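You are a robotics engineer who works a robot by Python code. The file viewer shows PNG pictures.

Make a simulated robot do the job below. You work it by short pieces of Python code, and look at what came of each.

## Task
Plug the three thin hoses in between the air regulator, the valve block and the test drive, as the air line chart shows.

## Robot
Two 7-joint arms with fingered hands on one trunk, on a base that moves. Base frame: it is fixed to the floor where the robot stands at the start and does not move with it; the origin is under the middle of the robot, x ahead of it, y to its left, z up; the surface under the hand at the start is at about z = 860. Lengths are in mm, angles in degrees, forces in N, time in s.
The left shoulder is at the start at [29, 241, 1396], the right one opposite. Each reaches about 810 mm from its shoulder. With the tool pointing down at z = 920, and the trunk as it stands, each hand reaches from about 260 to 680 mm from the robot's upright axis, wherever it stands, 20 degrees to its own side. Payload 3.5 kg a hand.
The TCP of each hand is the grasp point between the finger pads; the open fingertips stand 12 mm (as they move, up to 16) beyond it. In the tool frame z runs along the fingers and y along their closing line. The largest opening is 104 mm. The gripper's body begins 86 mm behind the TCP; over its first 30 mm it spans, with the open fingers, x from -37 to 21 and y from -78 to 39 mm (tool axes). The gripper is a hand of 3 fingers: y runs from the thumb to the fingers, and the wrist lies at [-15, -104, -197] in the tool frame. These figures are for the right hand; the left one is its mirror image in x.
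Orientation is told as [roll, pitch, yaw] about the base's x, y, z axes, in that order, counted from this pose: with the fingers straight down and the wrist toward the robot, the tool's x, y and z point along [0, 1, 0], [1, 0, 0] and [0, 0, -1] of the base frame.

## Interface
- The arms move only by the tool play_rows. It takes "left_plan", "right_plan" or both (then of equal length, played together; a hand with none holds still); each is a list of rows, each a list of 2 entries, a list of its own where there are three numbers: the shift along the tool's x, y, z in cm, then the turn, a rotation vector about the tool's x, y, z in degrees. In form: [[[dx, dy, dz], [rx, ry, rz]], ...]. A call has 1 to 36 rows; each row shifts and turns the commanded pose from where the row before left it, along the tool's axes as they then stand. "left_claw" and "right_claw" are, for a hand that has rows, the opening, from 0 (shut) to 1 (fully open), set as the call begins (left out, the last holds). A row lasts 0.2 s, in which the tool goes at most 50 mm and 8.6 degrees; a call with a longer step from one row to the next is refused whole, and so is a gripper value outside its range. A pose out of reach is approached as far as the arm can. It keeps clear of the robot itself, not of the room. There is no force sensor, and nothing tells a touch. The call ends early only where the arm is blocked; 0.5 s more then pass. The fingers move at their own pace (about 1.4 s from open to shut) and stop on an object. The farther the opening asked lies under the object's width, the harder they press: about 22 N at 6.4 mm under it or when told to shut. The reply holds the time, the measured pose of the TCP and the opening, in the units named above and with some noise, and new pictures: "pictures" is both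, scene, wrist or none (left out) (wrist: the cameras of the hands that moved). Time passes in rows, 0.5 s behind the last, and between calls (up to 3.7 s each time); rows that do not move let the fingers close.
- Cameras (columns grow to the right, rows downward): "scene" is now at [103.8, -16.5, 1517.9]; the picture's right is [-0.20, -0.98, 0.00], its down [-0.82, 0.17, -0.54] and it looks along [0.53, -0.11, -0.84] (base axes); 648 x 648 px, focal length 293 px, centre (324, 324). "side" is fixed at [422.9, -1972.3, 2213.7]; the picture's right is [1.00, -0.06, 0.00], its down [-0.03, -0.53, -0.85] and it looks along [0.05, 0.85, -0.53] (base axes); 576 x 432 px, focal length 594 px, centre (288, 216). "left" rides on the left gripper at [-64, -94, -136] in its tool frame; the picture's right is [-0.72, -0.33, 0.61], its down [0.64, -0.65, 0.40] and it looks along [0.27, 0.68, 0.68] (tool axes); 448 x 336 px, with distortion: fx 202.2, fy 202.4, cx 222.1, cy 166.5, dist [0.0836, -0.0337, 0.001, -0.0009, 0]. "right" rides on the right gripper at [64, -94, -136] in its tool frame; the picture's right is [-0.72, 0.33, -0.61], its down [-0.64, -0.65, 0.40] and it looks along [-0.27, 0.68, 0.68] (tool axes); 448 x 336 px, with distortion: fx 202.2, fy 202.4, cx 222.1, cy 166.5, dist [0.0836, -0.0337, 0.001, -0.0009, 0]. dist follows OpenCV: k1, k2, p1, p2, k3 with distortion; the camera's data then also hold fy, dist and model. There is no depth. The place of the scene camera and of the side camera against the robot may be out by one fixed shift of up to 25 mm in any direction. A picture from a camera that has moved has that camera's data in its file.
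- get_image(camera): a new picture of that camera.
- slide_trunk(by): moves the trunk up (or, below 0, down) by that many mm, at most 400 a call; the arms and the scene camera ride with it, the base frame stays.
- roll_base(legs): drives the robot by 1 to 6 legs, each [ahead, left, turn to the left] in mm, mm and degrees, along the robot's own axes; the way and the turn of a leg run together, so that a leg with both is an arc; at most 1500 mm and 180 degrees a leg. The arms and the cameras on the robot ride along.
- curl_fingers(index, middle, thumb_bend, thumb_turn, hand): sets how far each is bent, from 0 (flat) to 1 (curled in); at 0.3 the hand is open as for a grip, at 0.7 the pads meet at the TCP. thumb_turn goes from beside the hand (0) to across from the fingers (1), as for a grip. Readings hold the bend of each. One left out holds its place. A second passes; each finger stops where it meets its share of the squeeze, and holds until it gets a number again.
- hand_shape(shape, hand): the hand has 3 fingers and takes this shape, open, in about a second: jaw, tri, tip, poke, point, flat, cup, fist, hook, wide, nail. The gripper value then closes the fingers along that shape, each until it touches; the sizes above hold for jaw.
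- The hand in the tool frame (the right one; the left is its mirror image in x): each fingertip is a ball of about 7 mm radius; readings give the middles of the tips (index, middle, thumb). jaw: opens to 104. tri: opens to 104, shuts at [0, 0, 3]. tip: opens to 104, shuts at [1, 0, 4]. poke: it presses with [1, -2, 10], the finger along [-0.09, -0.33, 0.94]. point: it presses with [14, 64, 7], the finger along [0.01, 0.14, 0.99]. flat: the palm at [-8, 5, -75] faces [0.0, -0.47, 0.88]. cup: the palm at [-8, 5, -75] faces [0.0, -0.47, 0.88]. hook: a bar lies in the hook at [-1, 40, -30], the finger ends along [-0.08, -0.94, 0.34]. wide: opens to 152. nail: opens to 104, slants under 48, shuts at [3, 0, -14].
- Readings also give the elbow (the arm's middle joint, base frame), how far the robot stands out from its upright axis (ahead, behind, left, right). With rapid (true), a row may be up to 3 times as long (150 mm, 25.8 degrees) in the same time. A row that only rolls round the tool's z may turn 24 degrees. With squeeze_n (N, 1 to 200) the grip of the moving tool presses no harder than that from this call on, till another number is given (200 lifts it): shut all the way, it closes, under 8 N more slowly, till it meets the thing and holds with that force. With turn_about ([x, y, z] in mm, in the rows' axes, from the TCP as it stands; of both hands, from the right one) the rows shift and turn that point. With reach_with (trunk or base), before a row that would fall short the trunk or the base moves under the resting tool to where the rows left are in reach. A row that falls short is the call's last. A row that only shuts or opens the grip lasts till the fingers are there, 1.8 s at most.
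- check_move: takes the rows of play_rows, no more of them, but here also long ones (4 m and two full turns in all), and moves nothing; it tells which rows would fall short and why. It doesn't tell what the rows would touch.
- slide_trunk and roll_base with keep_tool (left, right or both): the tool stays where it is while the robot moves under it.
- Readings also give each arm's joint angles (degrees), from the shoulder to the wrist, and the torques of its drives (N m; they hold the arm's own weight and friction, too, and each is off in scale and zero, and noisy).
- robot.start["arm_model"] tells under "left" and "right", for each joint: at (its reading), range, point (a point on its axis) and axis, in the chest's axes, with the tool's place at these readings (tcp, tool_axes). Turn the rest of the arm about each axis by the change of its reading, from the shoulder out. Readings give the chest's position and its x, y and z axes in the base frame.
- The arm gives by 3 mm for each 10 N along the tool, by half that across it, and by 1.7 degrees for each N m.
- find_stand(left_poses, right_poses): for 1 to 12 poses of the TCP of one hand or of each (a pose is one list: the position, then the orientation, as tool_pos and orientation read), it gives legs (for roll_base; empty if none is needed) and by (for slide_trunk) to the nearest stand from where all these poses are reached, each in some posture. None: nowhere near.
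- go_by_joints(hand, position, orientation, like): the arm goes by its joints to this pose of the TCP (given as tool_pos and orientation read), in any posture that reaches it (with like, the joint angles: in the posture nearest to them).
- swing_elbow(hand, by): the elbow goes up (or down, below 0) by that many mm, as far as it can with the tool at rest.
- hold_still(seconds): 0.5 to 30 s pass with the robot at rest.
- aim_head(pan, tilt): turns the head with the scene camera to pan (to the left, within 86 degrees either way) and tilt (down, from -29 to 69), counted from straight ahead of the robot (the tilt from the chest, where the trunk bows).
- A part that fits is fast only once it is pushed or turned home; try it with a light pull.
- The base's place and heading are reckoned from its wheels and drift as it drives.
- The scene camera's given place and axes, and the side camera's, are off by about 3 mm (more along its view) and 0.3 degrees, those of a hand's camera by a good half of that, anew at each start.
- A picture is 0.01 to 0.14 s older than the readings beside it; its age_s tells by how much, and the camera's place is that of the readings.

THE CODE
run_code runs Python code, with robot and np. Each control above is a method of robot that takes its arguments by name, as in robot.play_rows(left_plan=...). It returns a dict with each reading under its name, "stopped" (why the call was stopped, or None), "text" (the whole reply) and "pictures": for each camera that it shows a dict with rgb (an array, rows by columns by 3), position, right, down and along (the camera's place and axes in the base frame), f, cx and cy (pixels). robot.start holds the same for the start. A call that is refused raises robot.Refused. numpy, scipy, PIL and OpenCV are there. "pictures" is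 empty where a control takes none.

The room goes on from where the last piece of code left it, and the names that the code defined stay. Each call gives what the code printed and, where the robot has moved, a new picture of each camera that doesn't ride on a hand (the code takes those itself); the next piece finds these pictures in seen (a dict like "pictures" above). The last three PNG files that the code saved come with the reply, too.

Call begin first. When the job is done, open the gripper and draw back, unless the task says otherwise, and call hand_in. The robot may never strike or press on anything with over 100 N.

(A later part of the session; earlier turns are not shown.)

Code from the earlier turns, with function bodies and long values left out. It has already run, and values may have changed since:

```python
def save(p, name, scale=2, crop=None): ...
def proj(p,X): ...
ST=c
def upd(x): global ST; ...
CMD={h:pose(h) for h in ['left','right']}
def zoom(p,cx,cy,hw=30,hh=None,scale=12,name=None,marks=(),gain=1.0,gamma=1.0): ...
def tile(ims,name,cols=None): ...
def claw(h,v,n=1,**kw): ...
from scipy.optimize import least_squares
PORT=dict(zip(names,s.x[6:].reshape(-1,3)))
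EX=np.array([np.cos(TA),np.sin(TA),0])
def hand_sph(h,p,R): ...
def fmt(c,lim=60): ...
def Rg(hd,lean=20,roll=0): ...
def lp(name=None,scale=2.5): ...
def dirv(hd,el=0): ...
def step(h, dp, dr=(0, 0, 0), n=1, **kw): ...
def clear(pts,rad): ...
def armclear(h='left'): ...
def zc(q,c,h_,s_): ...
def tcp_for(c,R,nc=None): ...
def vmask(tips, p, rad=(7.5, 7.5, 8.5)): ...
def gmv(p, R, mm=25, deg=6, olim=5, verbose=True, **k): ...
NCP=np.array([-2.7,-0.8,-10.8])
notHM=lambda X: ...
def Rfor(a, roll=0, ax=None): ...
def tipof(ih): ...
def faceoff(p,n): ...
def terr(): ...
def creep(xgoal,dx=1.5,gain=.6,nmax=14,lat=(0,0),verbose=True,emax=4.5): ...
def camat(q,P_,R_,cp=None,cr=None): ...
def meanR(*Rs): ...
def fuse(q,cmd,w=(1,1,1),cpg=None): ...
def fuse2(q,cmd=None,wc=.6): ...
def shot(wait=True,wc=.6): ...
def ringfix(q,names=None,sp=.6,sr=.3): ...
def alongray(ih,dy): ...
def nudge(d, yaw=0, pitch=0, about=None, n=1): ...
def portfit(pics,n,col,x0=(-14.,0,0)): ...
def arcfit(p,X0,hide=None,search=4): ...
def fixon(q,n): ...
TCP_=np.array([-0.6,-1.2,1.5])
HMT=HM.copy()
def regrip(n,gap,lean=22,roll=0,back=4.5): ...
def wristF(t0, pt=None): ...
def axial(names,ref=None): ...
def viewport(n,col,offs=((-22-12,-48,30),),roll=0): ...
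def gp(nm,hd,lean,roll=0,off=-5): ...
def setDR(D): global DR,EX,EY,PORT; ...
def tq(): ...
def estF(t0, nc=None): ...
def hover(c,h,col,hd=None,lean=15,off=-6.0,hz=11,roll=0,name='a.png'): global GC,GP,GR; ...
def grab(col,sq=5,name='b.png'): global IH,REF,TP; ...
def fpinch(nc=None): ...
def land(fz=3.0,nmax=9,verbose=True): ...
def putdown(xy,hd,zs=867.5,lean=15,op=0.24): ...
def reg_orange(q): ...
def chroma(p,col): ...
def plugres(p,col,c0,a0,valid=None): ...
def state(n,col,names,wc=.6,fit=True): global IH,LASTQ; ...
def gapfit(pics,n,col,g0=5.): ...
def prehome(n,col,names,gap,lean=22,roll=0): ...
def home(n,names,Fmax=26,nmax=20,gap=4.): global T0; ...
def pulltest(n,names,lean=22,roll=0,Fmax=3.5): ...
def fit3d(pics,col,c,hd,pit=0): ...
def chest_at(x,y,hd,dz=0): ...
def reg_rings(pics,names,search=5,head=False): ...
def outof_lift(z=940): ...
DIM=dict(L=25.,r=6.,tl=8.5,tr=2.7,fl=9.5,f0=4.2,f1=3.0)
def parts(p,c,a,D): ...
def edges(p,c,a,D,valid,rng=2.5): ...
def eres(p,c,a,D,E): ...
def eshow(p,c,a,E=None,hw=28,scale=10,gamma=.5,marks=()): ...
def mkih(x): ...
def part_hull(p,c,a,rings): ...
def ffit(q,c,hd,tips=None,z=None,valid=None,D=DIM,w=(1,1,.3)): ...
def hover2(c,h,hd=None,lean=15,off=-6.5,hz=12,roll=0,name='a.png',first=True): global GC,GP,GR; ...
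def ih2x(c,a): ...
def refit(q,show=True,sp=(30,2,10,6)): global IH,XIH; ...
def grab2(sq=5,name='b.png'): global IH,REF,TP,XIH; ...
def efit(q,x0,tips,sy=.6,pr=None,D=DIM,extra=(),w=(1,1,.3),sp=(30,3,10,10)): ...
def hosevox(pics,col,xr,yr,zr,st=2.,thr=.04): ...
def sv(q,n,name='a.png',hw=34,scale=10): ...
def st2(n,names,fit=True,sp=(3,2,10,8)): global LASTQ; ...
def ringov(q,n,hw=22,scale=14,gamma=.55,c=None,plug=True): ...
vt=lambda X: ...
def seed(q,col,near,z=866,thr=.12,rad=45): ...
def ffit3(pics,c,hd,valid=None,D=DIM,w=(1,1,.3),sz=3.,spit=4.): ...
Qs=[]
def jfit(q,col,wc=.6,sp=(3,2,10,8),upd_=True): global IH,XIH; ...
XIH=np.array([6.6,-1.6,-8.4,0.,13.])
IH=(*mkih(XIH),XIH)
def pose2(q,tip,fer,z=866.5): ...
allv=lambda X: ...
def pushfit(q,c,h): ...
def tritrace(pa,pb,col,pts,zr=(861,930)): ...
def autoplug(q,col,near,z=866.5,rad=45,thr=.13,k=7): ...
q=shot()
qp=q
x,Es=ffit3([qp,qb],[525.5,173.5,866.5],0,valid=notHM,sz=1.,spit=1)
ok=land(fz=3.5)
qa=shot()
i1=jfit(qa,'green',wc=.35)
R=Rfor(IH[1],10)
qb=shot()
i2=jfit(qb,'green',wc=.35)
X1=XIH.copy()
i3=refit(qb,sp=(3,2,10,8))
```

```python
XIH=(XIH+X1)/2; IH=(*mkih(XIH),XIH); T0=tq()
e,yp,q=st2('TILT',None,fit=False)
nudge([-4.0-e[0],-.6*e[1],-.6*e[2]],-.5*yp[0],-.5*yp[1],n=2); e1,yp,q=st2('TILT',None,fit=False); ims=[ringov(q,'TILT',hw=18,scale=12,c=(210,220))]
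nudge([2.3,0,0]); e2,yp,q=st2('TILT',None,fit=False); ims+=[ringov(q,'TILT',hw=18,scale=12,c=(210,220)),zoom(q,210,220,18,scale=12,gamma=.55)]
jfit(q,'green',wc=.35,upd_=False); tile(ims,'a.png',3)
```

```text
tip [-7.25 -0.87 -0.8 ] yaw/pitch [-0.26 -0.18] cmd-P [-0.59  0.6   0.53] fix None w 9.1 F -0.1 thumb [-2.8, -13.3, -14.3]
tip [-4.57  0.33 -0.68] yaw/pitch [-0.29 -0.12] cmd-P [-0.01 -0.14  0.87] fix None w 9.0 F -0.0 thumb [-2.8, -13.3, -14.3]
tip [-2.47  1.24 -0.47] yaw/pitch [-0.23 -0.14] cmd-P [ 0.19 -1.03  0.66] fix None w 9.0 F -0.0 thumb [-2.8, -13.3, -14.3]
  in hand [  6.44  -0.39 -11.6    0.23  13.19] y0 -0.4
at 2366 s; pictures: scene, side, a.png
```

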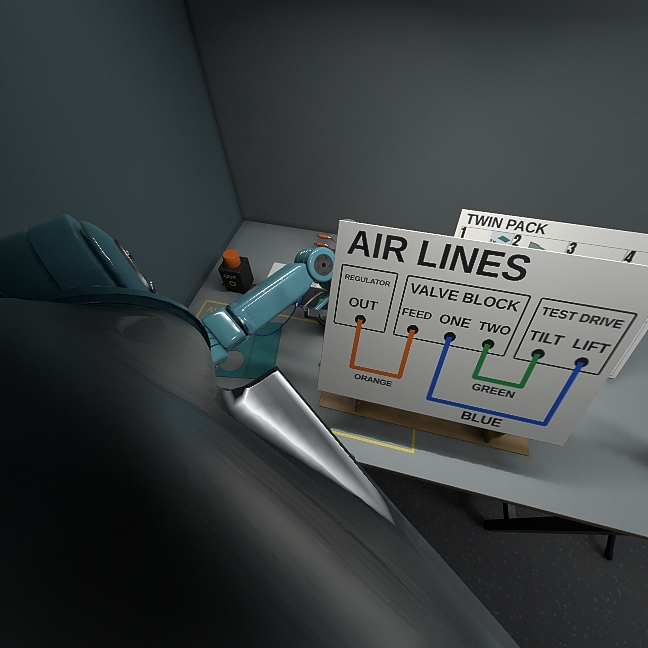

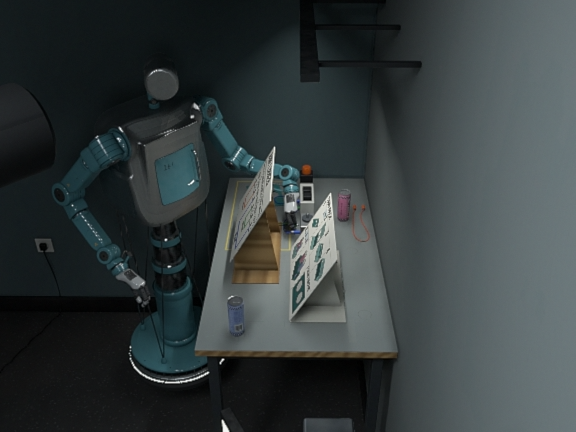

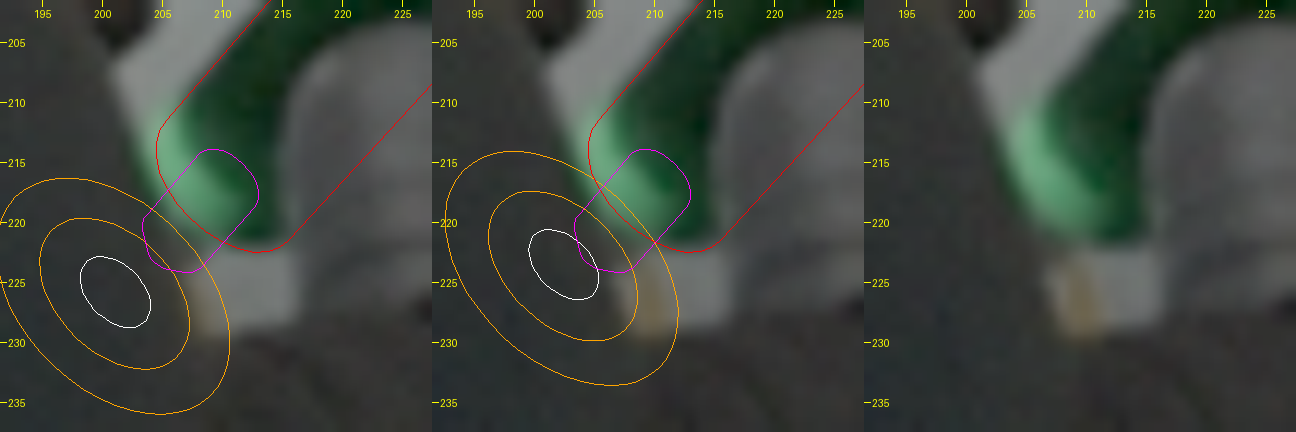

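```python
def pushin(n,col,names=None,nmax=7,Fs=4.2,d=1.4):
    ims=[]; X0=XIH.copy(); out=None
    for i in range(nmax):
        nudge([d,0,0]); q=shot(wait=False); q['tips']=ST['left_fingertips']
        if names: q=ringfix(q,names)[0]; q['tips']=ST['left_fingertips']
        F=wristF(T0); P_,R_=q['tool']; e=P_+R_@tipof((*mkih(X0),))-PORT[n]; print(i,'nominal tip',e,'F',round(F,1),end=' ')
        jfit(q,col,wc=.25,sp=(3,2,3,3)); ims.append(ringov(q,n,hw=22,scale=7,c=(218,212)))
        if F>Fs or X0[0]-XIH[0]>1.8 or XIH[2]-X0[2]>1.2: break
    tile(ims,'a.png',4); return q
T0=tq(); nudge([1.3,-.5,.9]); q=pushin('TILT','green')
```

```text
0 nominal tip [0.89 0.39 1.49] F -0.5   in hand [  6.39  -0.38 -11.62  -0.42  12.5 ] y0 -0.4
1 nominal tip [0.69 0.18 0.26] F 1.1   in hand [  6.12  -0.07 -11.04  -0.93  12.78] y0 0.0
2 nominal tip [2.56 0.72 0.39] F 1.2   in hand [  5.94  -0.01 -11.12  -0.86  13.45] y0 0.0
3 nominal tip [3.97 0.16 0.52] F 2.3   in hand [  5.46   0.44 -10.55  -1.78  13.7 ] y0 0.5
4 nominal tip [5.01 0.58 1.07] F 3.2   in hand [  4.62   0.1  -10.61  -3.31  13.06] y0 0.3
at 2370 s; pictures: scene, side, a.png
```

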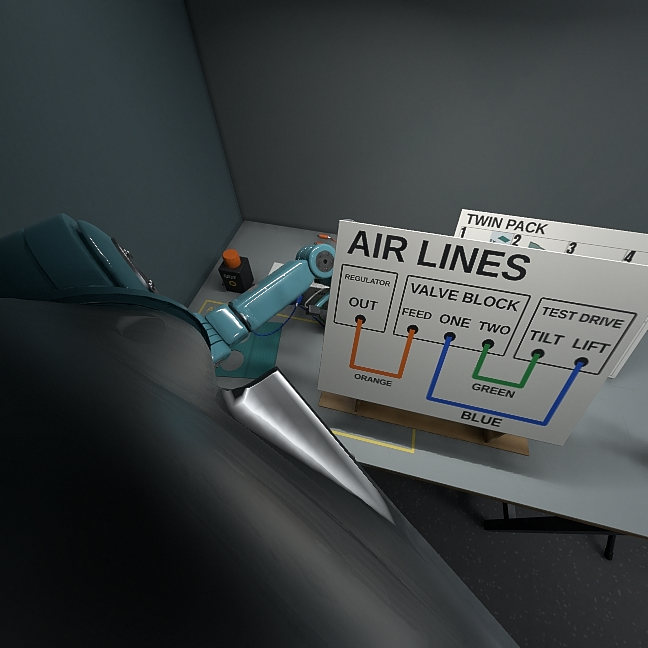

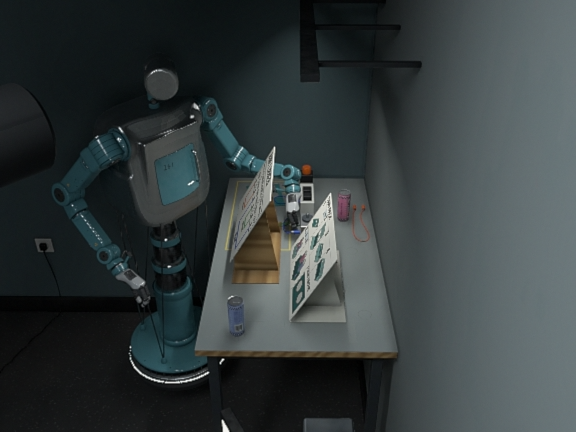

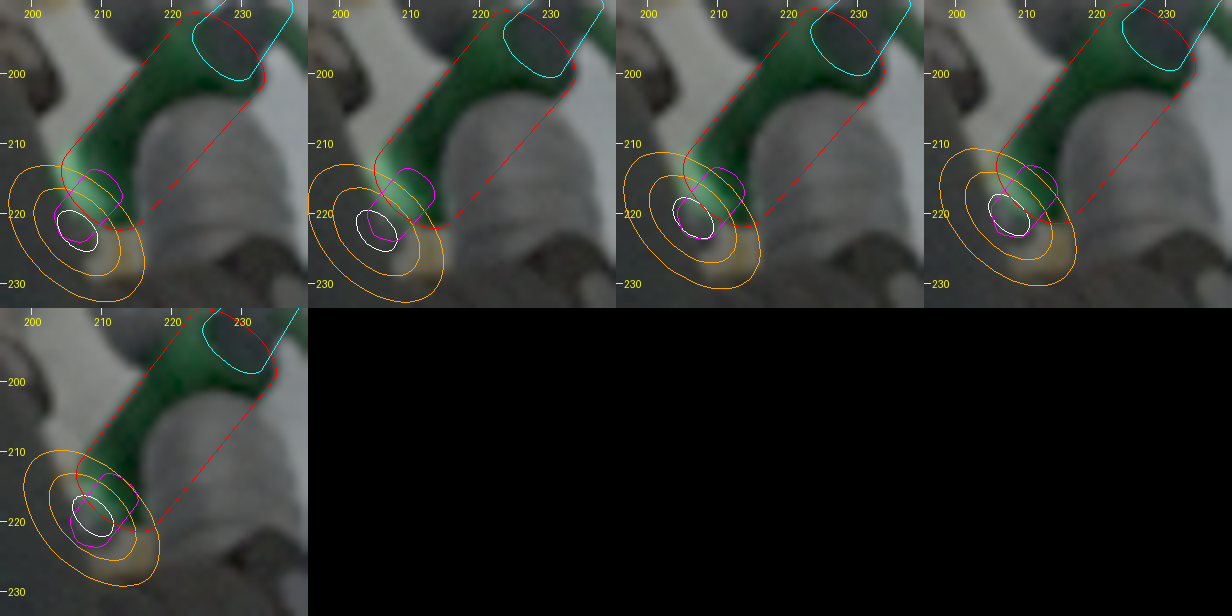

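```python
claw('left',0.0,squeeze_n=8); nudge([0,0,-.4],0,3,about=NCP,n=2); q=shot(wait=False); q['tips']=ST['left_fingertips']; print(round(wristF(T0),1),estF(T0),q['tips']); jfit(q,'green',wc=.25,sp=(3,2,3,3))
q=pushin('TILT','green',nmax=4,Fs=7.3,d=1.3); print(estF(T0))
```

```text
4.1 [ 4.5  -0.56 -1.2 ] [[-2.9, 11.6, -13.3], [8.4, -1.8, -58.8], [-3.2, -11.4, -15.5]]
  in hand [  4.91   0.75 -10.25  -5.66  13.73] y0 0.9
0 nominal tip [ 4.41  0.84 -0.33] F 4.1   in hand [  4.69   0.79 -10.19  -5.2   13.24] y0 0.9
1 nominal tip [ 5.12  0.32 -0.46] F 5.7   in hand [  4.01   0.68 -10.37  -5.73  13.11] y0 0.8
2 nominal tip [ 6.55  0.63 -0.79] F 6.4   in hand [  4.     0.71 -10.31  -3.78  13.53] y0 0.8
3 nominal tip [ 7.08  0.13 -0.71] F 7.4   in hand [  3.79   0.53 -10.48  -7.07  12.41] y0 0.8
[ 7.94 -0.28 -0.13]
at 2373 s; pictures: scene, side, a.png
```

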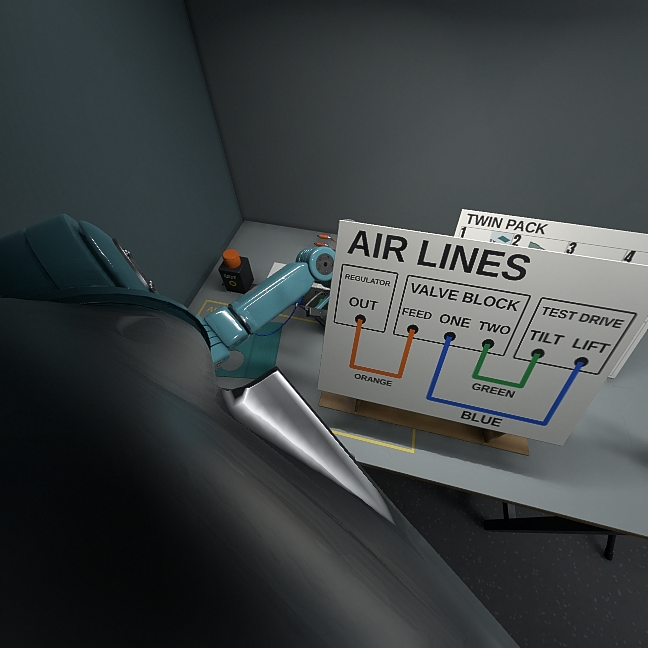

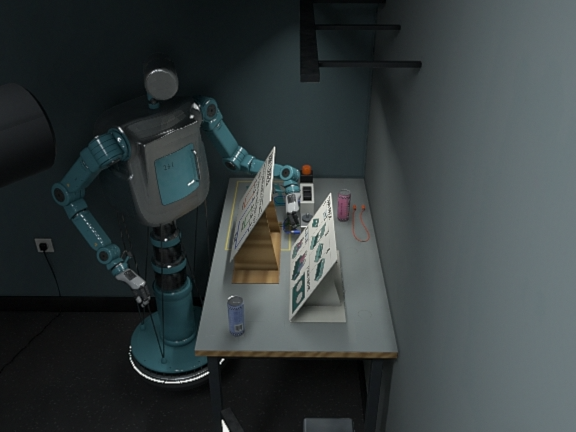

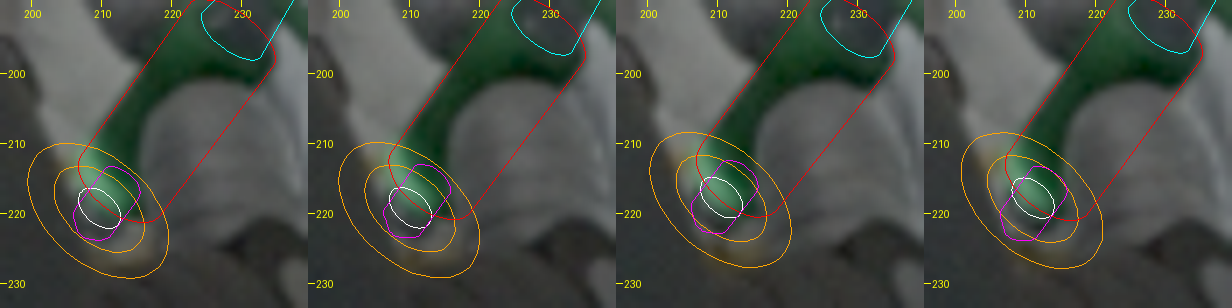

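```python
nudge([-4.2,0,0],n=2); print(round(wristF(T0),1),estF(T0))
claw('left',0.22,squeeze_n=5); q=shot(); g=gapfit([dict(q,valid=vmask(ST['left_fingertips'],q))],'TILT','green'); print('gap',g)
i1=eshow(q,PORT['TILT']-(g+12.5)*EX,EX,hw=34,scale=8)
step('left',[-2,0,40],n=5); q2=shot(); tile([i1,zoom(q2,255,235,45,scale=6,gamma=.55)],'a.png')
```

```text
2.4 [ 2.49 -0.29 -0.1 ]
gap 3.9040917806176454
at 2378 s; pictures: scene, side, a.png
```

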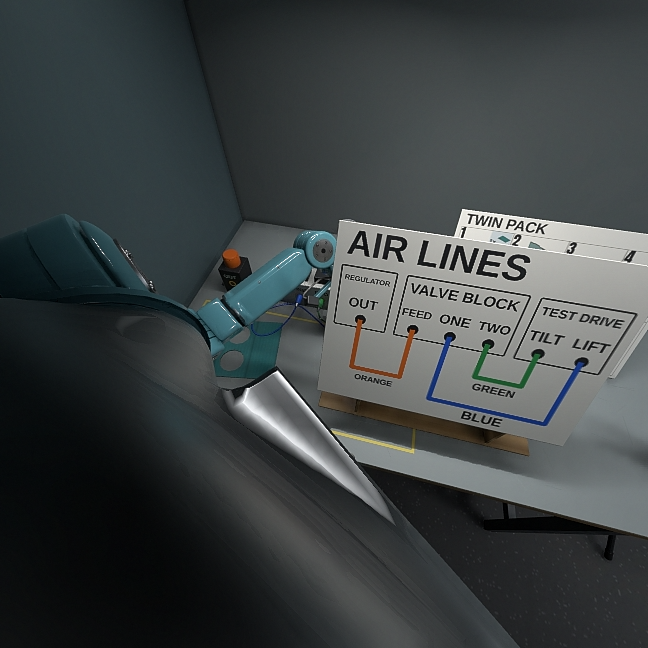

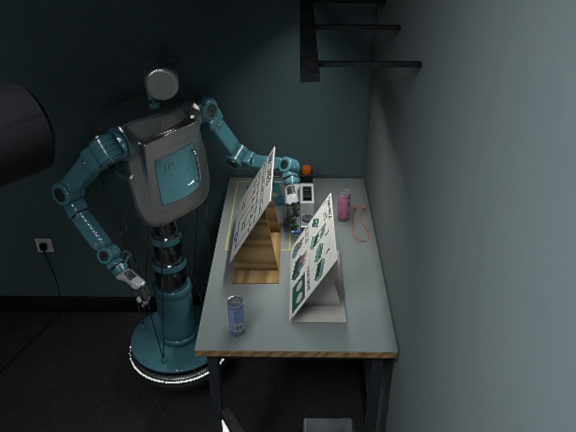

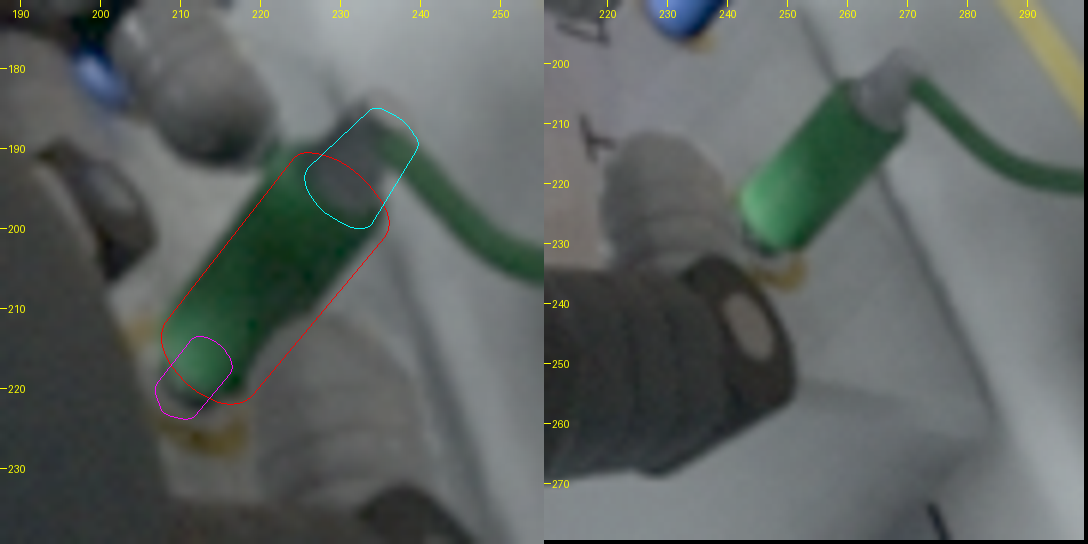

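```python
step('left',[-5,0,8]); upd(robot.hand_shape(shape='tip',hand='left')); claw('left',0.26)
e=prehome('TILT','green',None,4.0,20,8); print(fmt(armclear(),50))
```

```text
pinch->goal [-0.08 -0.75 -0.37]
{'chart': 48}
at 2385 s; pictures: scene, side, b.png
```

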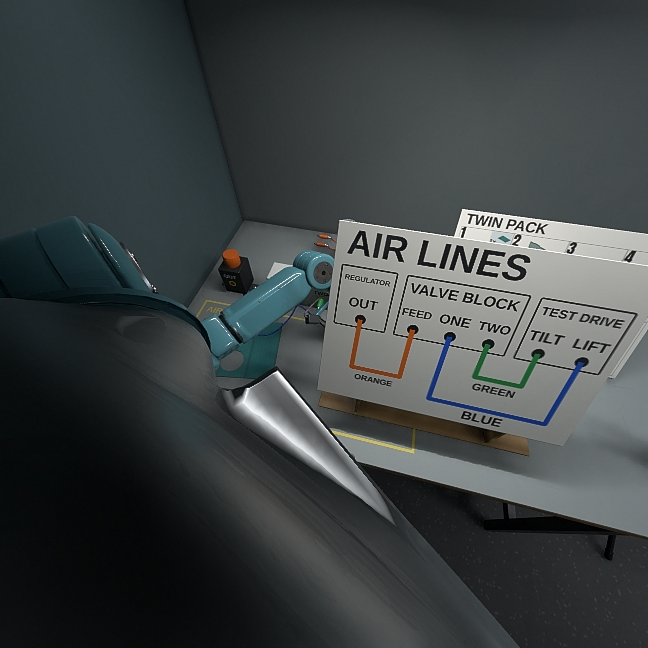

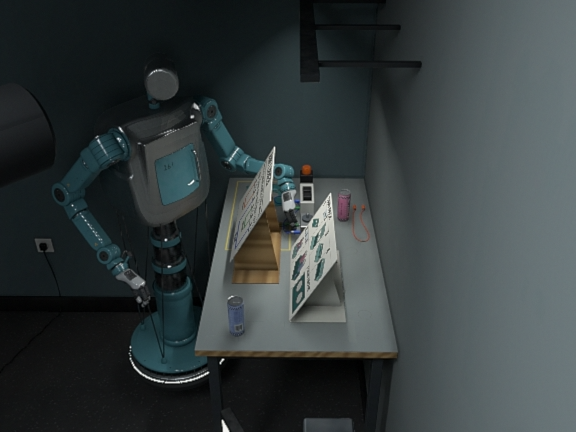

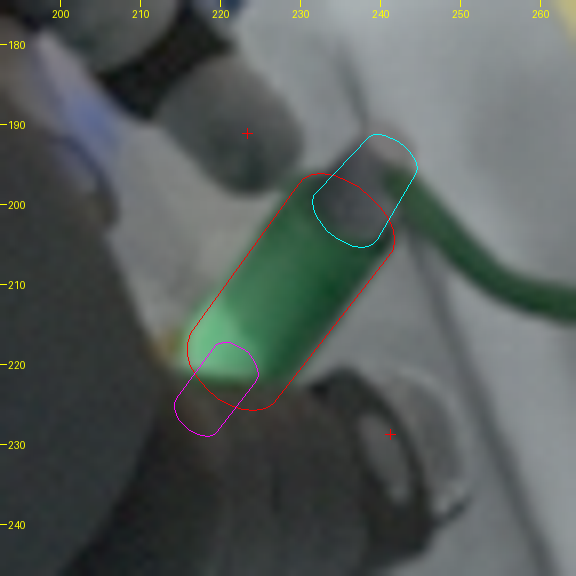

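```python
step('left',[0,-.6,.5]); home('TILT',None,gap=4.0)
```

```text
0 cmd 2.5 adv [ 0.35 -0.97 -1.54] F 3.6 [ 3.29 -0.2   0.62] w 7.8
1 cmd 5.0 adv [ 0.36 -0.81 -1.56] F 6.1 [ 5.88 -0.79  1.13] w 8.1
2 cmd 7.5 adv [ 1.19 -1.17 -1.43] F 10.0 [9.16 0.95 1.83] w 8.0
3 cmd 9.0 adv [ 1.33 -1.2  -1.23] F 11.6 [10.71  1.2   2.69] w 8.0
4 cmd 10.5 adv [2.13 0.13 0.69] F 14.8 [13.57  1.76  3.87] w 8.0
5 cmd 12.0 adv [ 2.45 -0.13  0.16] F 15.3 [14.52  1.62  1.98] w 8.0
6 cmd 13.5 adv [ 3.63 -0.52 -1.17] F 17.6 [16.67  1.58  2.67] w 8.0
7 cmd 15.0 adv [ 4.81 -1.55 -1.52] F 16.9 [15.77  0.95  4.36] w 7.7
8 cmd 16.5 adv [ 5.39 -0.53 -0.72] F 18.6 [17.18  2.31  4.63] w 7.8
9 cmd 18.0 adv [ 7.36 -0.44 -1.28] F 19.6 [17.88  3.38  5.95] w 7.9
10 cmd 19.5 adv [ 7.54  0.03 -0.69] F 21.6 [19.56  2.49  7.25] w 7.9
11 cmd 21.0 adv [ 8.47 -0.35 -0.61] F 22.9 [20.63  4.09  7.79] w 8.1
12 cmd 22.5 adv [ 9.04  0.12 -0.39] F 24.3 [22.08  3.23  7.68] w 8.2
13 cmd 24.0 adv [10.71  0.01 -1.29] F 24.8 [22.97  2.75  6.33] w 8.2
14 cmd 25.5 adv [11.06  0.16 -0.8 ] F 25.5 [23.1   3.    8.77] w 8.2
15 cmd 27.0 adv [11.88 -0.87 -1.25] F 27.3 [24.76  2.91  9.27] w 8.2
eased F 7.8 [ 4.29  5.24 11.88]
at 2406 s; pictures: scene, side, c.png
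```

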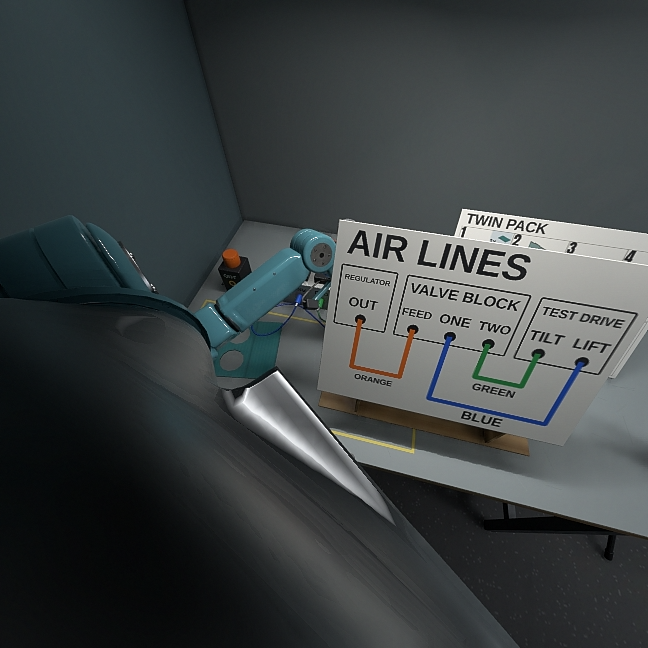

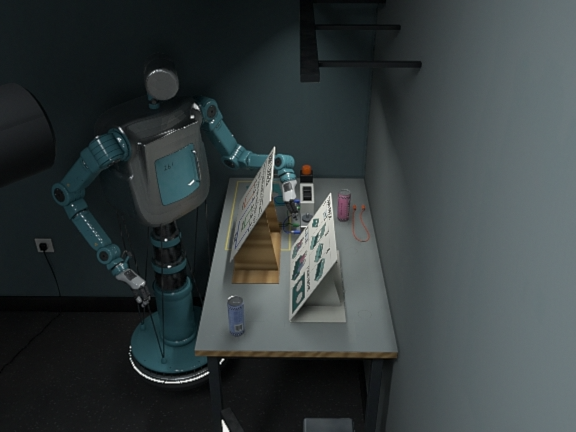

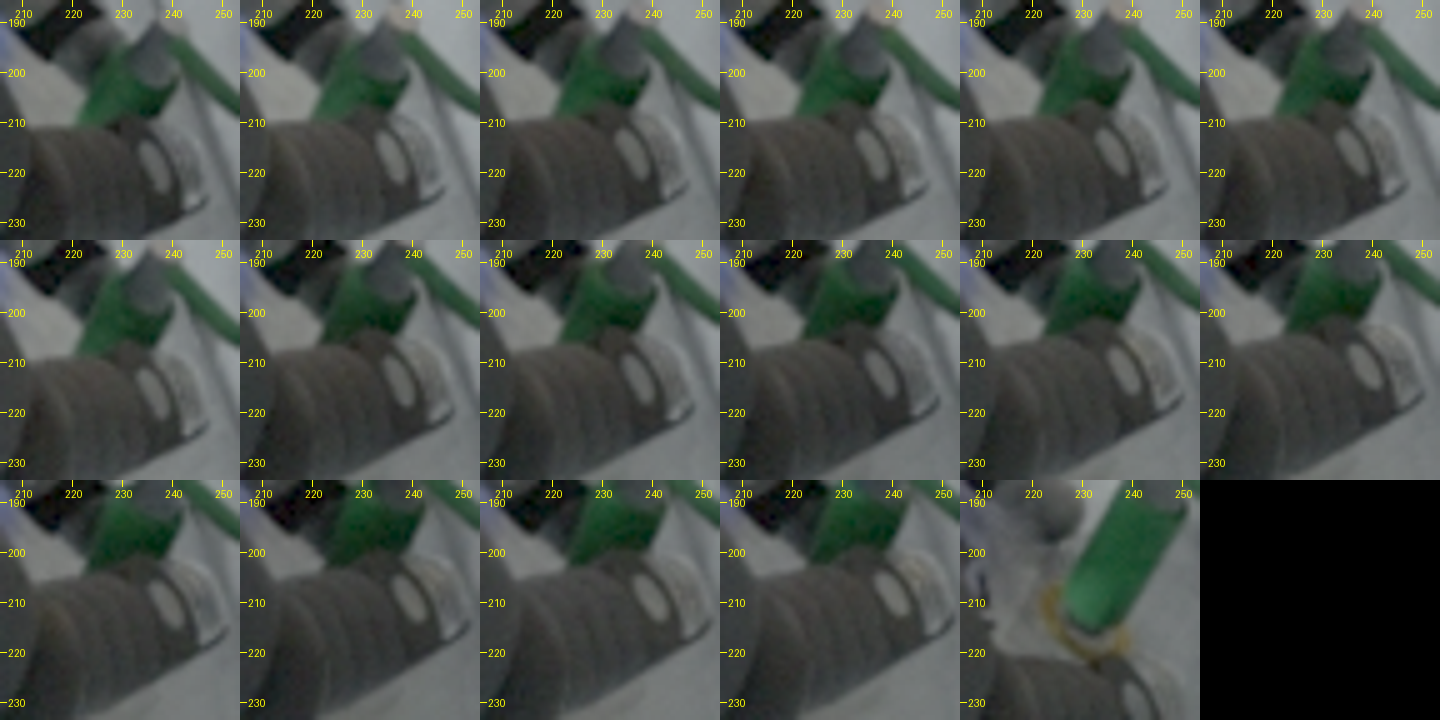

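```python
Q=[]
for off,R in (([-24,0,58],Rg(0,14,8)),([-30,-22,62],Rg(0,8,8)),([-34,25,60],Rg(0,10,0))):
    gmv(PORT['TILT']+off,R,verbose=False); q=shot(); q['hm']=HMT; q['valid']=vt; Q.append(q)
print([round(gapfit([q],'TILT','green',2.),1) for q in Q], [round(gapfit([q],'LIFT','blue',0.),1) for q in Q])
x,Es=ffit3(Q,PORT['TILT']-15.5*EX,0,valid=vt,sz=3,spit=10); print(x, 'front',x[:3]+12.5*dirv(x[3],x[4])-PORT['TILT'])
tile([eshow(q,x[:3],dirv(x[3],x[4]),E,hw=26,scale=8) for q,E in zip(Q,Es)]+[zc(q,x[:3],26,8) for q in Q],'a.png',3)
```

```text
Traceback (most recent call last):
  File "code418", line 4, in <module>
    print([round(gapfit([q],'TILT','green',2.),1) for q in Q], [round(gapfit([q],'LIFT','blue',0.),1) for q in Q])
                                                                      ~~~~~~^^^^^^^^^^^^^^^^^^^^^^
  File "code336", line 4, in gapfit
    F=[plugres(p,col,PORT[n]-(g+BL/2)*EX,EX,p.get('valid',notHM)) for p in pics]
       ~~~~~~~^^^^^^^^^^^^^^^^^^^^^^^^^^^^^^^^^^^^^^^^^^^^^^^^^^^
  File "code331", line 12, in plugres
    lo=np.median(v[sd>3]); top=np.percentile(v[sd<0],60)
                               ~~~~~~~~~~~~~^^^^^^^^^^^^
IndexError: index -1 is out of bounds for axis 0 with size 0
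at 2410 s; pictures: scene, side
```

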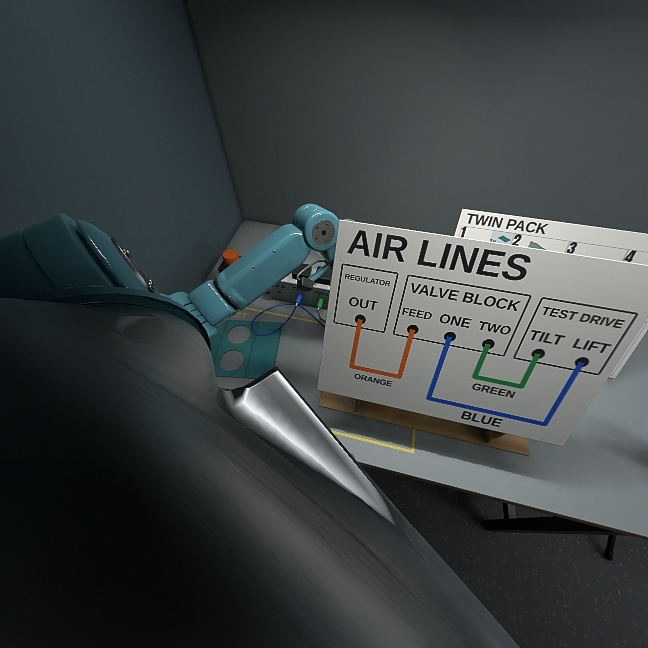

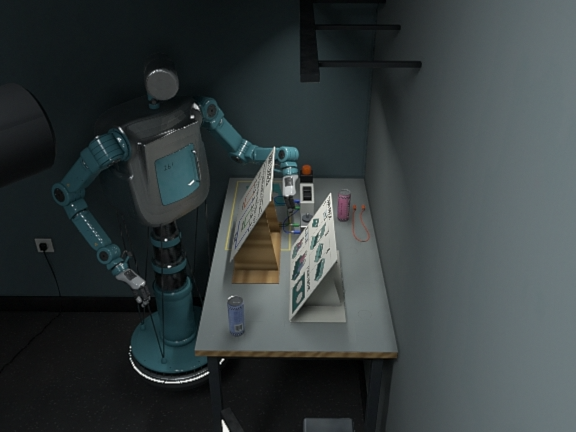

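```python
print([round(gapfit([q],'TILT','green',2.),1) for q in Q])
x,Es=ffit3(Q,PORT['TILT']-15.5*EX,0,valid=vt,sz=3,spit=10); print(x, 'front',x[:3]+12.5*dirv(x[3],x[4])-PORT['TILT'])
tile([eshow(q,x[:3],dirv(x[3],x[4]),E,hw=26,scale=8) for q,E in zip(Q,Es)]+[zc(q,x[:3],26,8) for q in Q],'a.png',3)
```

```text
[np.float64(0.9), np.float64(2.6), np.float64(0.5)]
[547.84 157.03 901.47   8.9    2.09] front [-3.74  0.56  1.93]
at 2410 s; pictures: a.png
```

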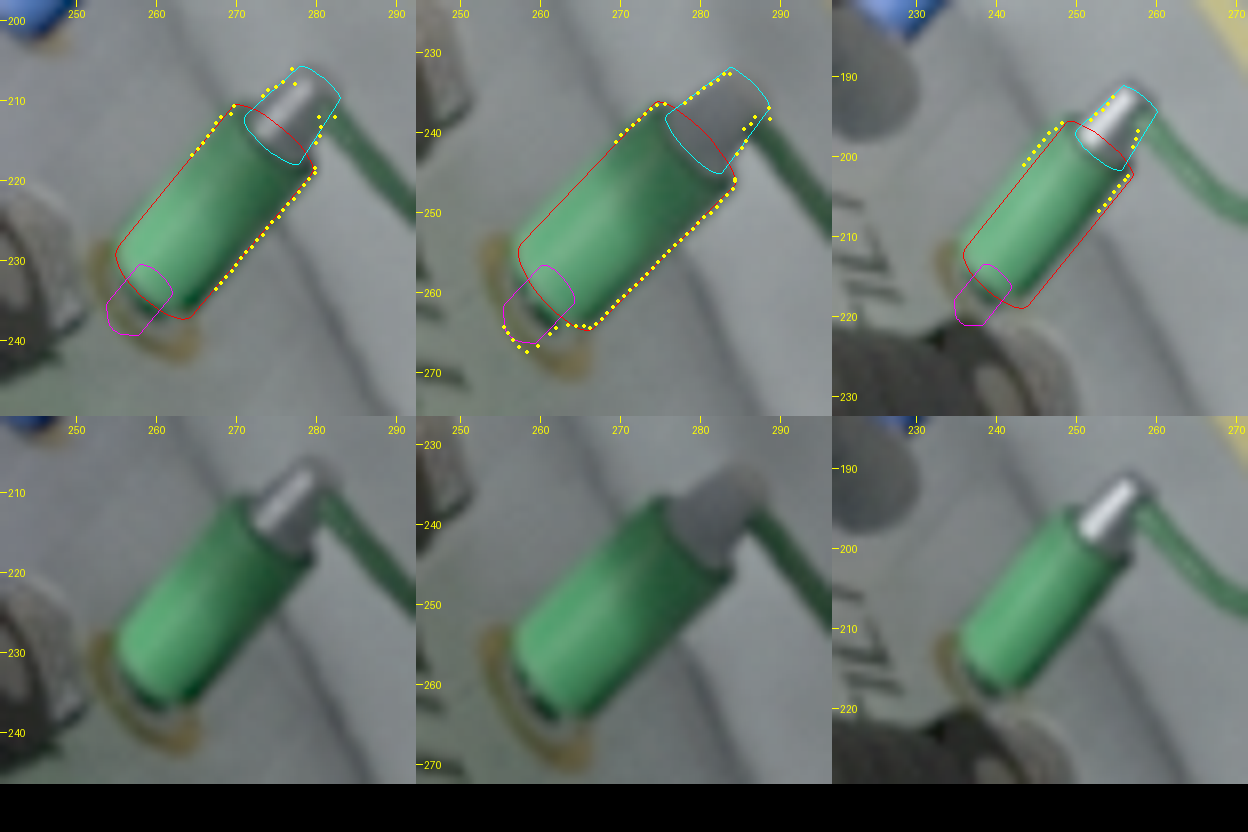

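```python
R=Rg(0,20,8); g=PORT['TILT']+[-20.3,-1.5,0.8]
gmv(tcp_for(g+[-6,0,45],R,TCP_),R,verbose=False); gmv(tcp_for(g+[0,0,20],R,TCP_),R,mm=10,verbose=False); gmv(tcp_for(g,R,TCP_),R,mm=7,verbose=False,olim=-5)
upd(robot.hold_still(seconds=.5)); T0=tq(); claw('left',0.0,squeeze_n=16)
def rd(tag=''):
    q=fuse2(lp()); P_,R_=q['tool']; t=np.array(ST['left_fingertips']); m=(t[0]+t[2])/2
    print(tag,'cmd',(CMD['left'][0]+R@TCP_-PORT[N_]).round(1),'mid',(P_+R_@m-PORT[N_]).round(1),'tool mid',m.round(1),'F',estF(T0,TCP_).round(1),'w',ST['left_gripper_width']); return q
N_='TILT'; ims=[zoom(rd('closed'),230,203,20,scale=6,gamma=.5)]
for i in range(6):
    step('left',[0,1.3,0]); ims.append(zoom(rd('+y'),230,203,20,scale=6,gamma=.5))
    if estF(T0,TCP_)[1]>3: break
tile(ims,'a.png',4)
```

```text
closed cmd [-20.3  -1.5   0.8] mid [-21.5  -1.6  -3.9] tool mid [-0.9 -1.4  3.6] F [-1.  -1.4  1.6] w 7.1
+y cmd [-20.3  -0.2   0.8] mid [-26.6   2.2  -4.2] tool mid [-3.9 -2.8  2.1] F [ 5.2 -2.6  5.7] w 5.4
+y cmd [-20.3   1.1   0.8] mid [-28.2   2.9  -3.6] tool mid [-4.4 -2.6  1. ] F [ 4.  -1.   5.6] w 5.8
+y cmd [-20.3   2.4   0.8] mid [-27.5   3.7  -3.8] tool mid [-4.  -3.   1.5] F [ 4.  -0.   5.9] w 5.7
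+y cmd [-20.3   3.7   0.8] mid [-27.1   4.2  -3.3] tool mid [-3.8 -2.6  1. ] F [3.9 0.8 5.5] w 5.7
+y cmd [-20.3   5.    0.8] mid [-27.2   3.5  -3.5] tool mid [-4.  -1.6  1.5] F [4.6 2.4 5.5] w 5.7
+y cmd [-20.3   6.3   0.8] mid [-27.1   4.7  -3.8] tool mid [-4.6 -1.6  1.9] F [4.9 3.6 5.6] w 5.6
at 2418 s; pictures: scene, side, a.png
```

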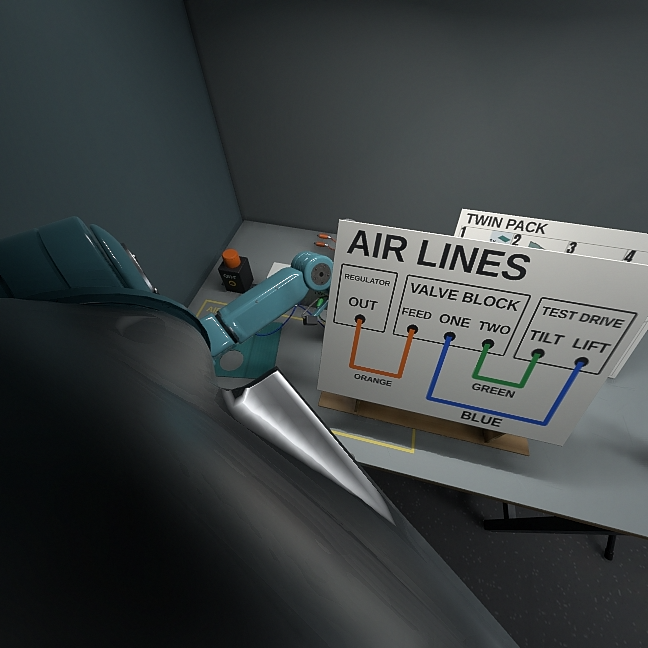

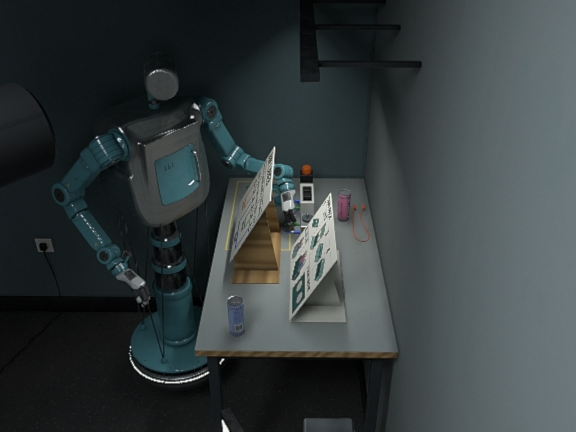

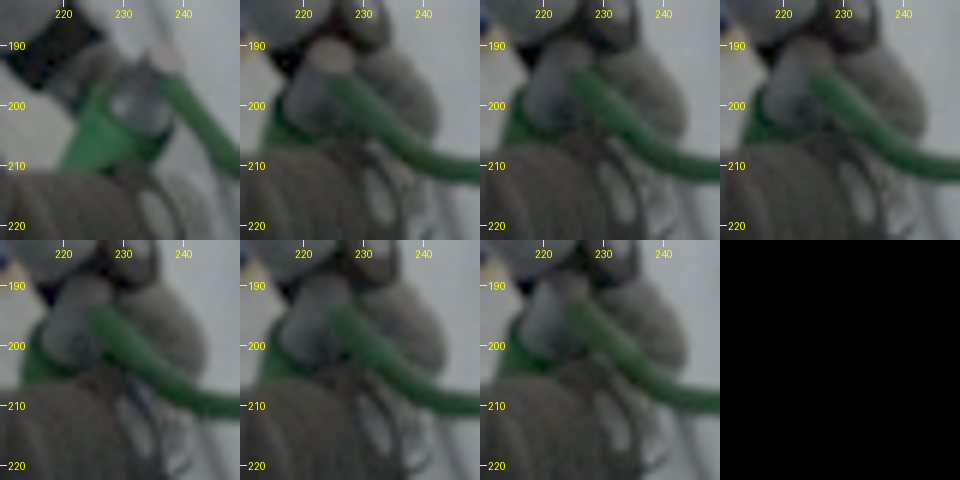

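```python
step('left',[-2,-4,0]); claw('left',0.28); q0=shot(); step('left',[-5,0,42],n=5)
Q=[]
for off,R in (([-24,0,58],Rg(0,14,8)),([-30,-22,62],Rg(0,8,8)),([-34,25,60],Rg(0,10,0))):
    gmv(PORT['TILT']+off,R,verbose=False); q=shot(); q['hm']=HMT; q['valid']=vt; Q.append(q)
x,Es=ffit3(Q,PORT['TILT']-15.5*EX,0,valid=vt,sz=3,spit=10); print(x, 'front',x[:3]+12.5*dirv(x[3],x[4])-PORT['TILT'])
tile([eshow(q,x[:3],dirv(x[3],x[4]),E,hw=26,scale=8) for q,E in zip(Q,Es)]+[zc(q,x[:3],26,8) for q in Q],'a.png',3); zoom(q0,230,208,34,scale=8,gamma=.5).save('b.png')
```

```text
[546.68 160.21 900.3    9.18   1.63] front [-4.91  3.79  0.65]
at 2426 s; pictures: scene, side, a.png, b.png
```

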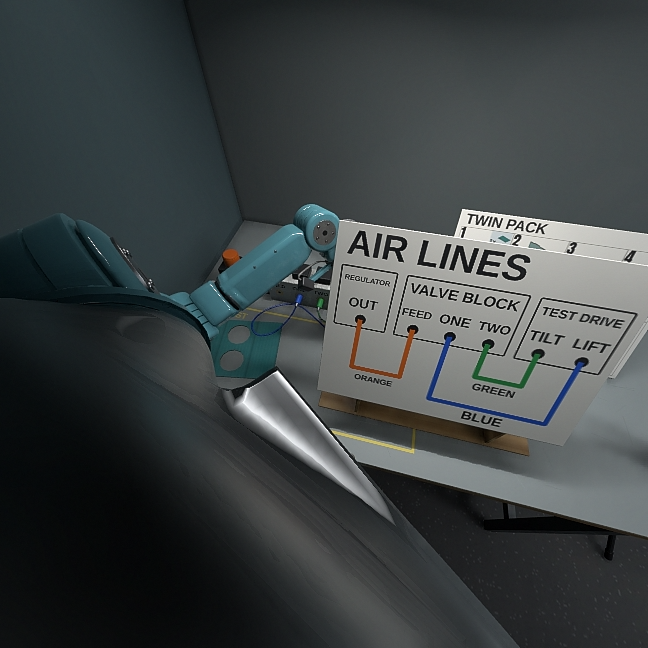

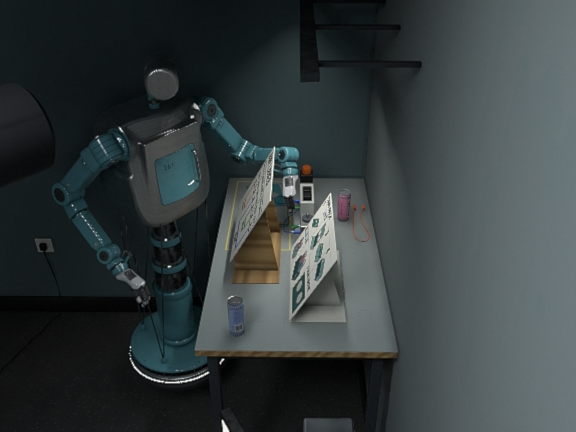

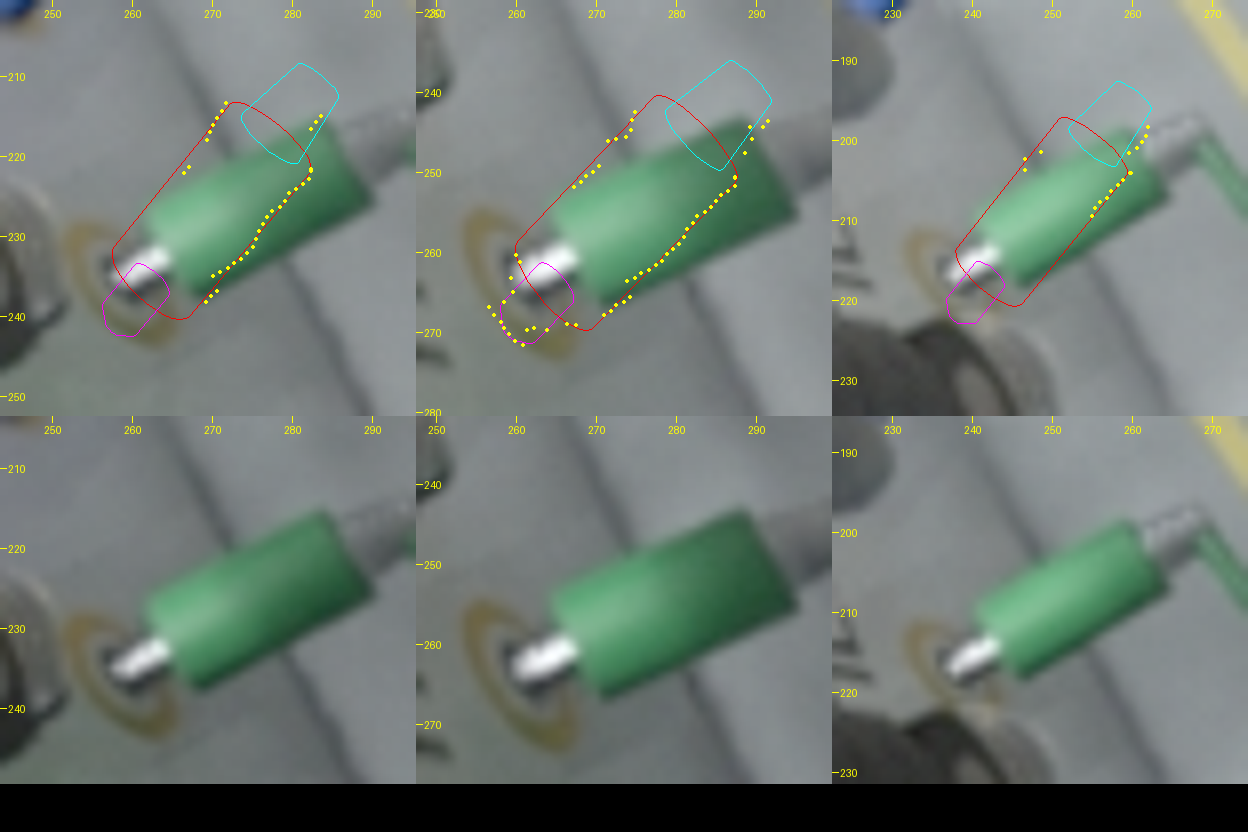

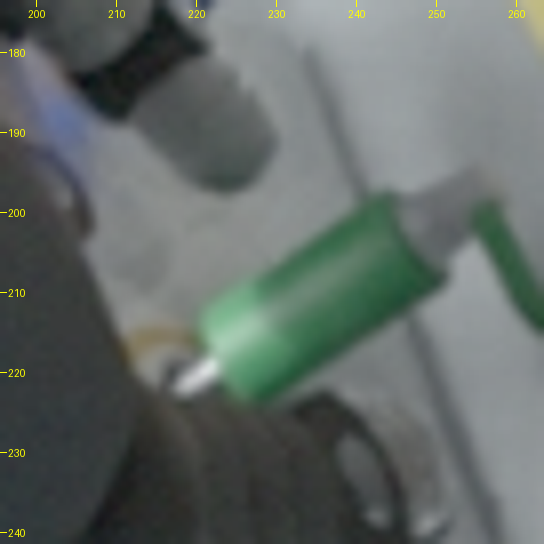

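```python
best=None
for hd0,pt0 in ((0,18),(-8,12),(8,22)):
    a=dirv(hd0,pt0); xx,Es=ffit3(Q,PORT['TILT']+[0,0.5,1]-20*a,hd0,valid=vt,sz=5,spit=1e3) if False else (None,None)
def ffit4(pics,x,valid,w=(1,1,.3),rngs=(4,3,2.2,1.6,1.3)):
    x=np.array(x,float); mk=lambda x:(x[:3],dirv(x[3],x[4]))
    for rng in rngs:
        Es=[edges(q,*mk(x),DIM,valid,rng) for q in pics]
        for E in Es: E[:,3]*=np.array(w)[E[:,0].astype(int)]
        x0=x.copy(); s=least_squares(lambda d:np.r_[np.concatenate([eres(q,*mk(x0+d),DIM,E) for q,E in zip(pics,Es)]),d*[.05,.05,.05,.02,.02]],np.zeros(5),loss='soft_l1',f_scale=.3); x=x0+s.x
    return x,Es,s.cost/len(s.fun)
for hd0,pt0 in ((0,18),(-8,12),(8,22)):
    a=dirv(hd0,pt0); x,Es,cst=ffit4(Q,[*(PORT['TILT']+[0,0.5,1]-20*a),hd0,pt0],vt); print(x,'tip end',x[:3]+21.3*dirv(x[3],x[4])-PORT['TILT'],round(cst,3))
    if best is None or cst<best[2]: best=(x,Es,cst)
x,Es,_=best
obs=[]
for q in Q+[Qs[0],Qs[2]]:
    d,s_=arcfit(q,PORT['TILT']); obs.append((q,np.array(proj(q,PORT['TILT']))+d)); print(d,round(s_,2),q['position'])
s=least_squares(lambda d:np.concatenate([np.array(proj(q,PORT['TILT']+d))-uv for q,uv in obs]),np.zeros(3)); print('port shift',s.x,s.fun)
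tile([eshow(q,x[:3],dirv(x[3],x[4]),E,hw=26,scale=8) for q,E in zip(Q,Es)],'a.png',3)
```

```text
[543.71 160.84 894.7   -3.59  13.33] tip end [ 0.47  1.14 -0.39] 0.022
[543.71 160.84 894.7   -3.66  13.19] tip end [ 0.48  1.11 -0.44] 0.022
[543.71 160.83 894.69  -3.62  13.26] tip end [ 0.47  1.12 -0.43] 0.022
[ 4.4 -2.9] 0.0 [ 442.14  268.53 1059.86]
[0.2 0.3] 0.09 [ 449.23  248.3  1072.52]
[4.4 4.4] 0.0 [ 442.44  278.46 1082.03]
[-0.1  0.1] 0.13 [ 422.08  289.12 1053.23]
[ 0.2 -0.1] 0.31 [ 426.32  215.82 1040.42]
port shift [-0.42  0.24 -1.81] [-2.81  3.17  1.4   0.02 -3.07 -4.24  1.59  0.17  1.82  0.32]
at 2426 s; pictures: a.png
```

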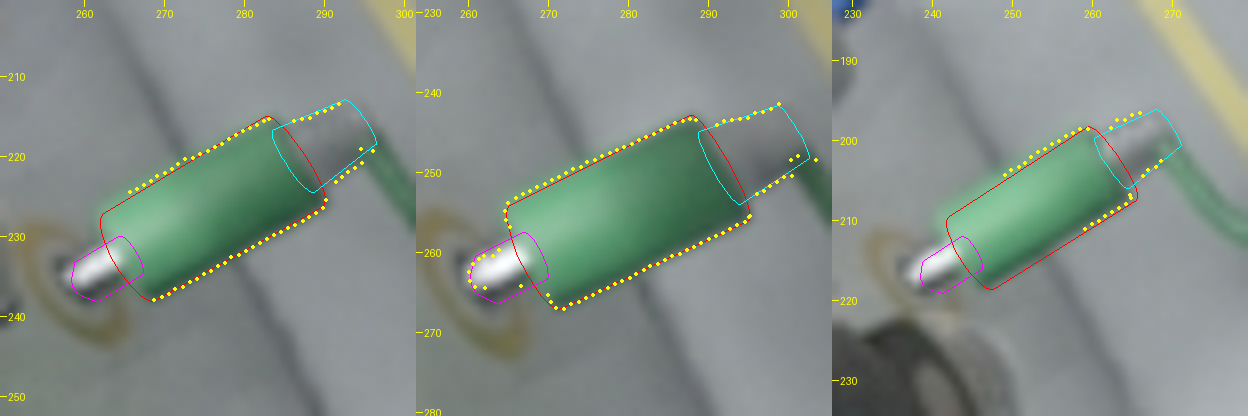

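```python
XP=x.copy(); upd(robot.hand_shape(shape='nail',hand='left')); claw('left',0.24,squeeze_n=8)
a=dirv(XP[3],XP[4]); g=XP[:3]-6.3*a; NP=np.array([-2.8,-0.8,-11.8])
R=Rg(XP[3]+1,21,6); print(fmt(clear(*hand_sph('left',tcp_for(g,R,NP),R)),50))
gmv(tcp_for(g+[0,0,40],R,NP),R,mm=12,verbose=False); qa=shot()
gmv(tcp_for(g+[0,0,16],R,NP),R,mm=8); qb=shot(); vm=vmask(qb['tips'],qb)
for qq in (qa,qb):
    x2,h2,E=None,None,None
    P_,R_=qq['tool']; vm=vmask(qq['tips'],qq); xx=XP.copy()
    for rng in (2.5,1.6):
        E=edges(qq,xx[:3],dirv(xx[3],xx[4]),DIM,vm,rng); E[:,3]*=np.array([1,1,.3])[E[:,0].astype(int)]
        d=least_squares(lambda d:np.r_[eres(qq,XP[:3]+d,a,DIM,E),d*.3],np.zeros(3),loss='soft_l1',f_scale=.3).x; xx[:3]=XP[:3]+d
    print(d,'pinch->goal',g+d-(P_+R_@NP),'cmd-P',qq['cmd']-P_); qq['im']=eshow(qq,xx[:3],a,E,hw=34,scale=8,marks=[proj(qq,P_+R_@np.array(t)) for t in qq['tips']])
print(qb['tips']); tile([qa['im'],qb['im']],'a.png')
```

```text
{'chart': 32, 'drive': 12, 'table': 43}
at [543.3, 158.5, 899.0] [21.0, -5.9, -92.6] q [1.3, 28.3, 0.9, 99.5, 55.1, -57.4, -66.2] elb [269.4, 449.6, 1064.5] arm {'chart': 49} hand path {'chart': 35, 'drive': 12} t 2432.1
[-0.21 -0.49 -0.49] pinch->goal [  0.24  -0.36 -40.84] cmd-P [ 0.44  0.11 -0.36]
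[-0.16  1.26  0.44] pinch->goal [  0.67   1.45 -15.34] cmd-P [0.82 0.17 0.23]
[[-1.9, 18.9, -14.3], [8.0, -4.5, -46.3], [-2.1, -21.9, -14.5]]
at 2433 s; pictures: scene, side, a.png
```

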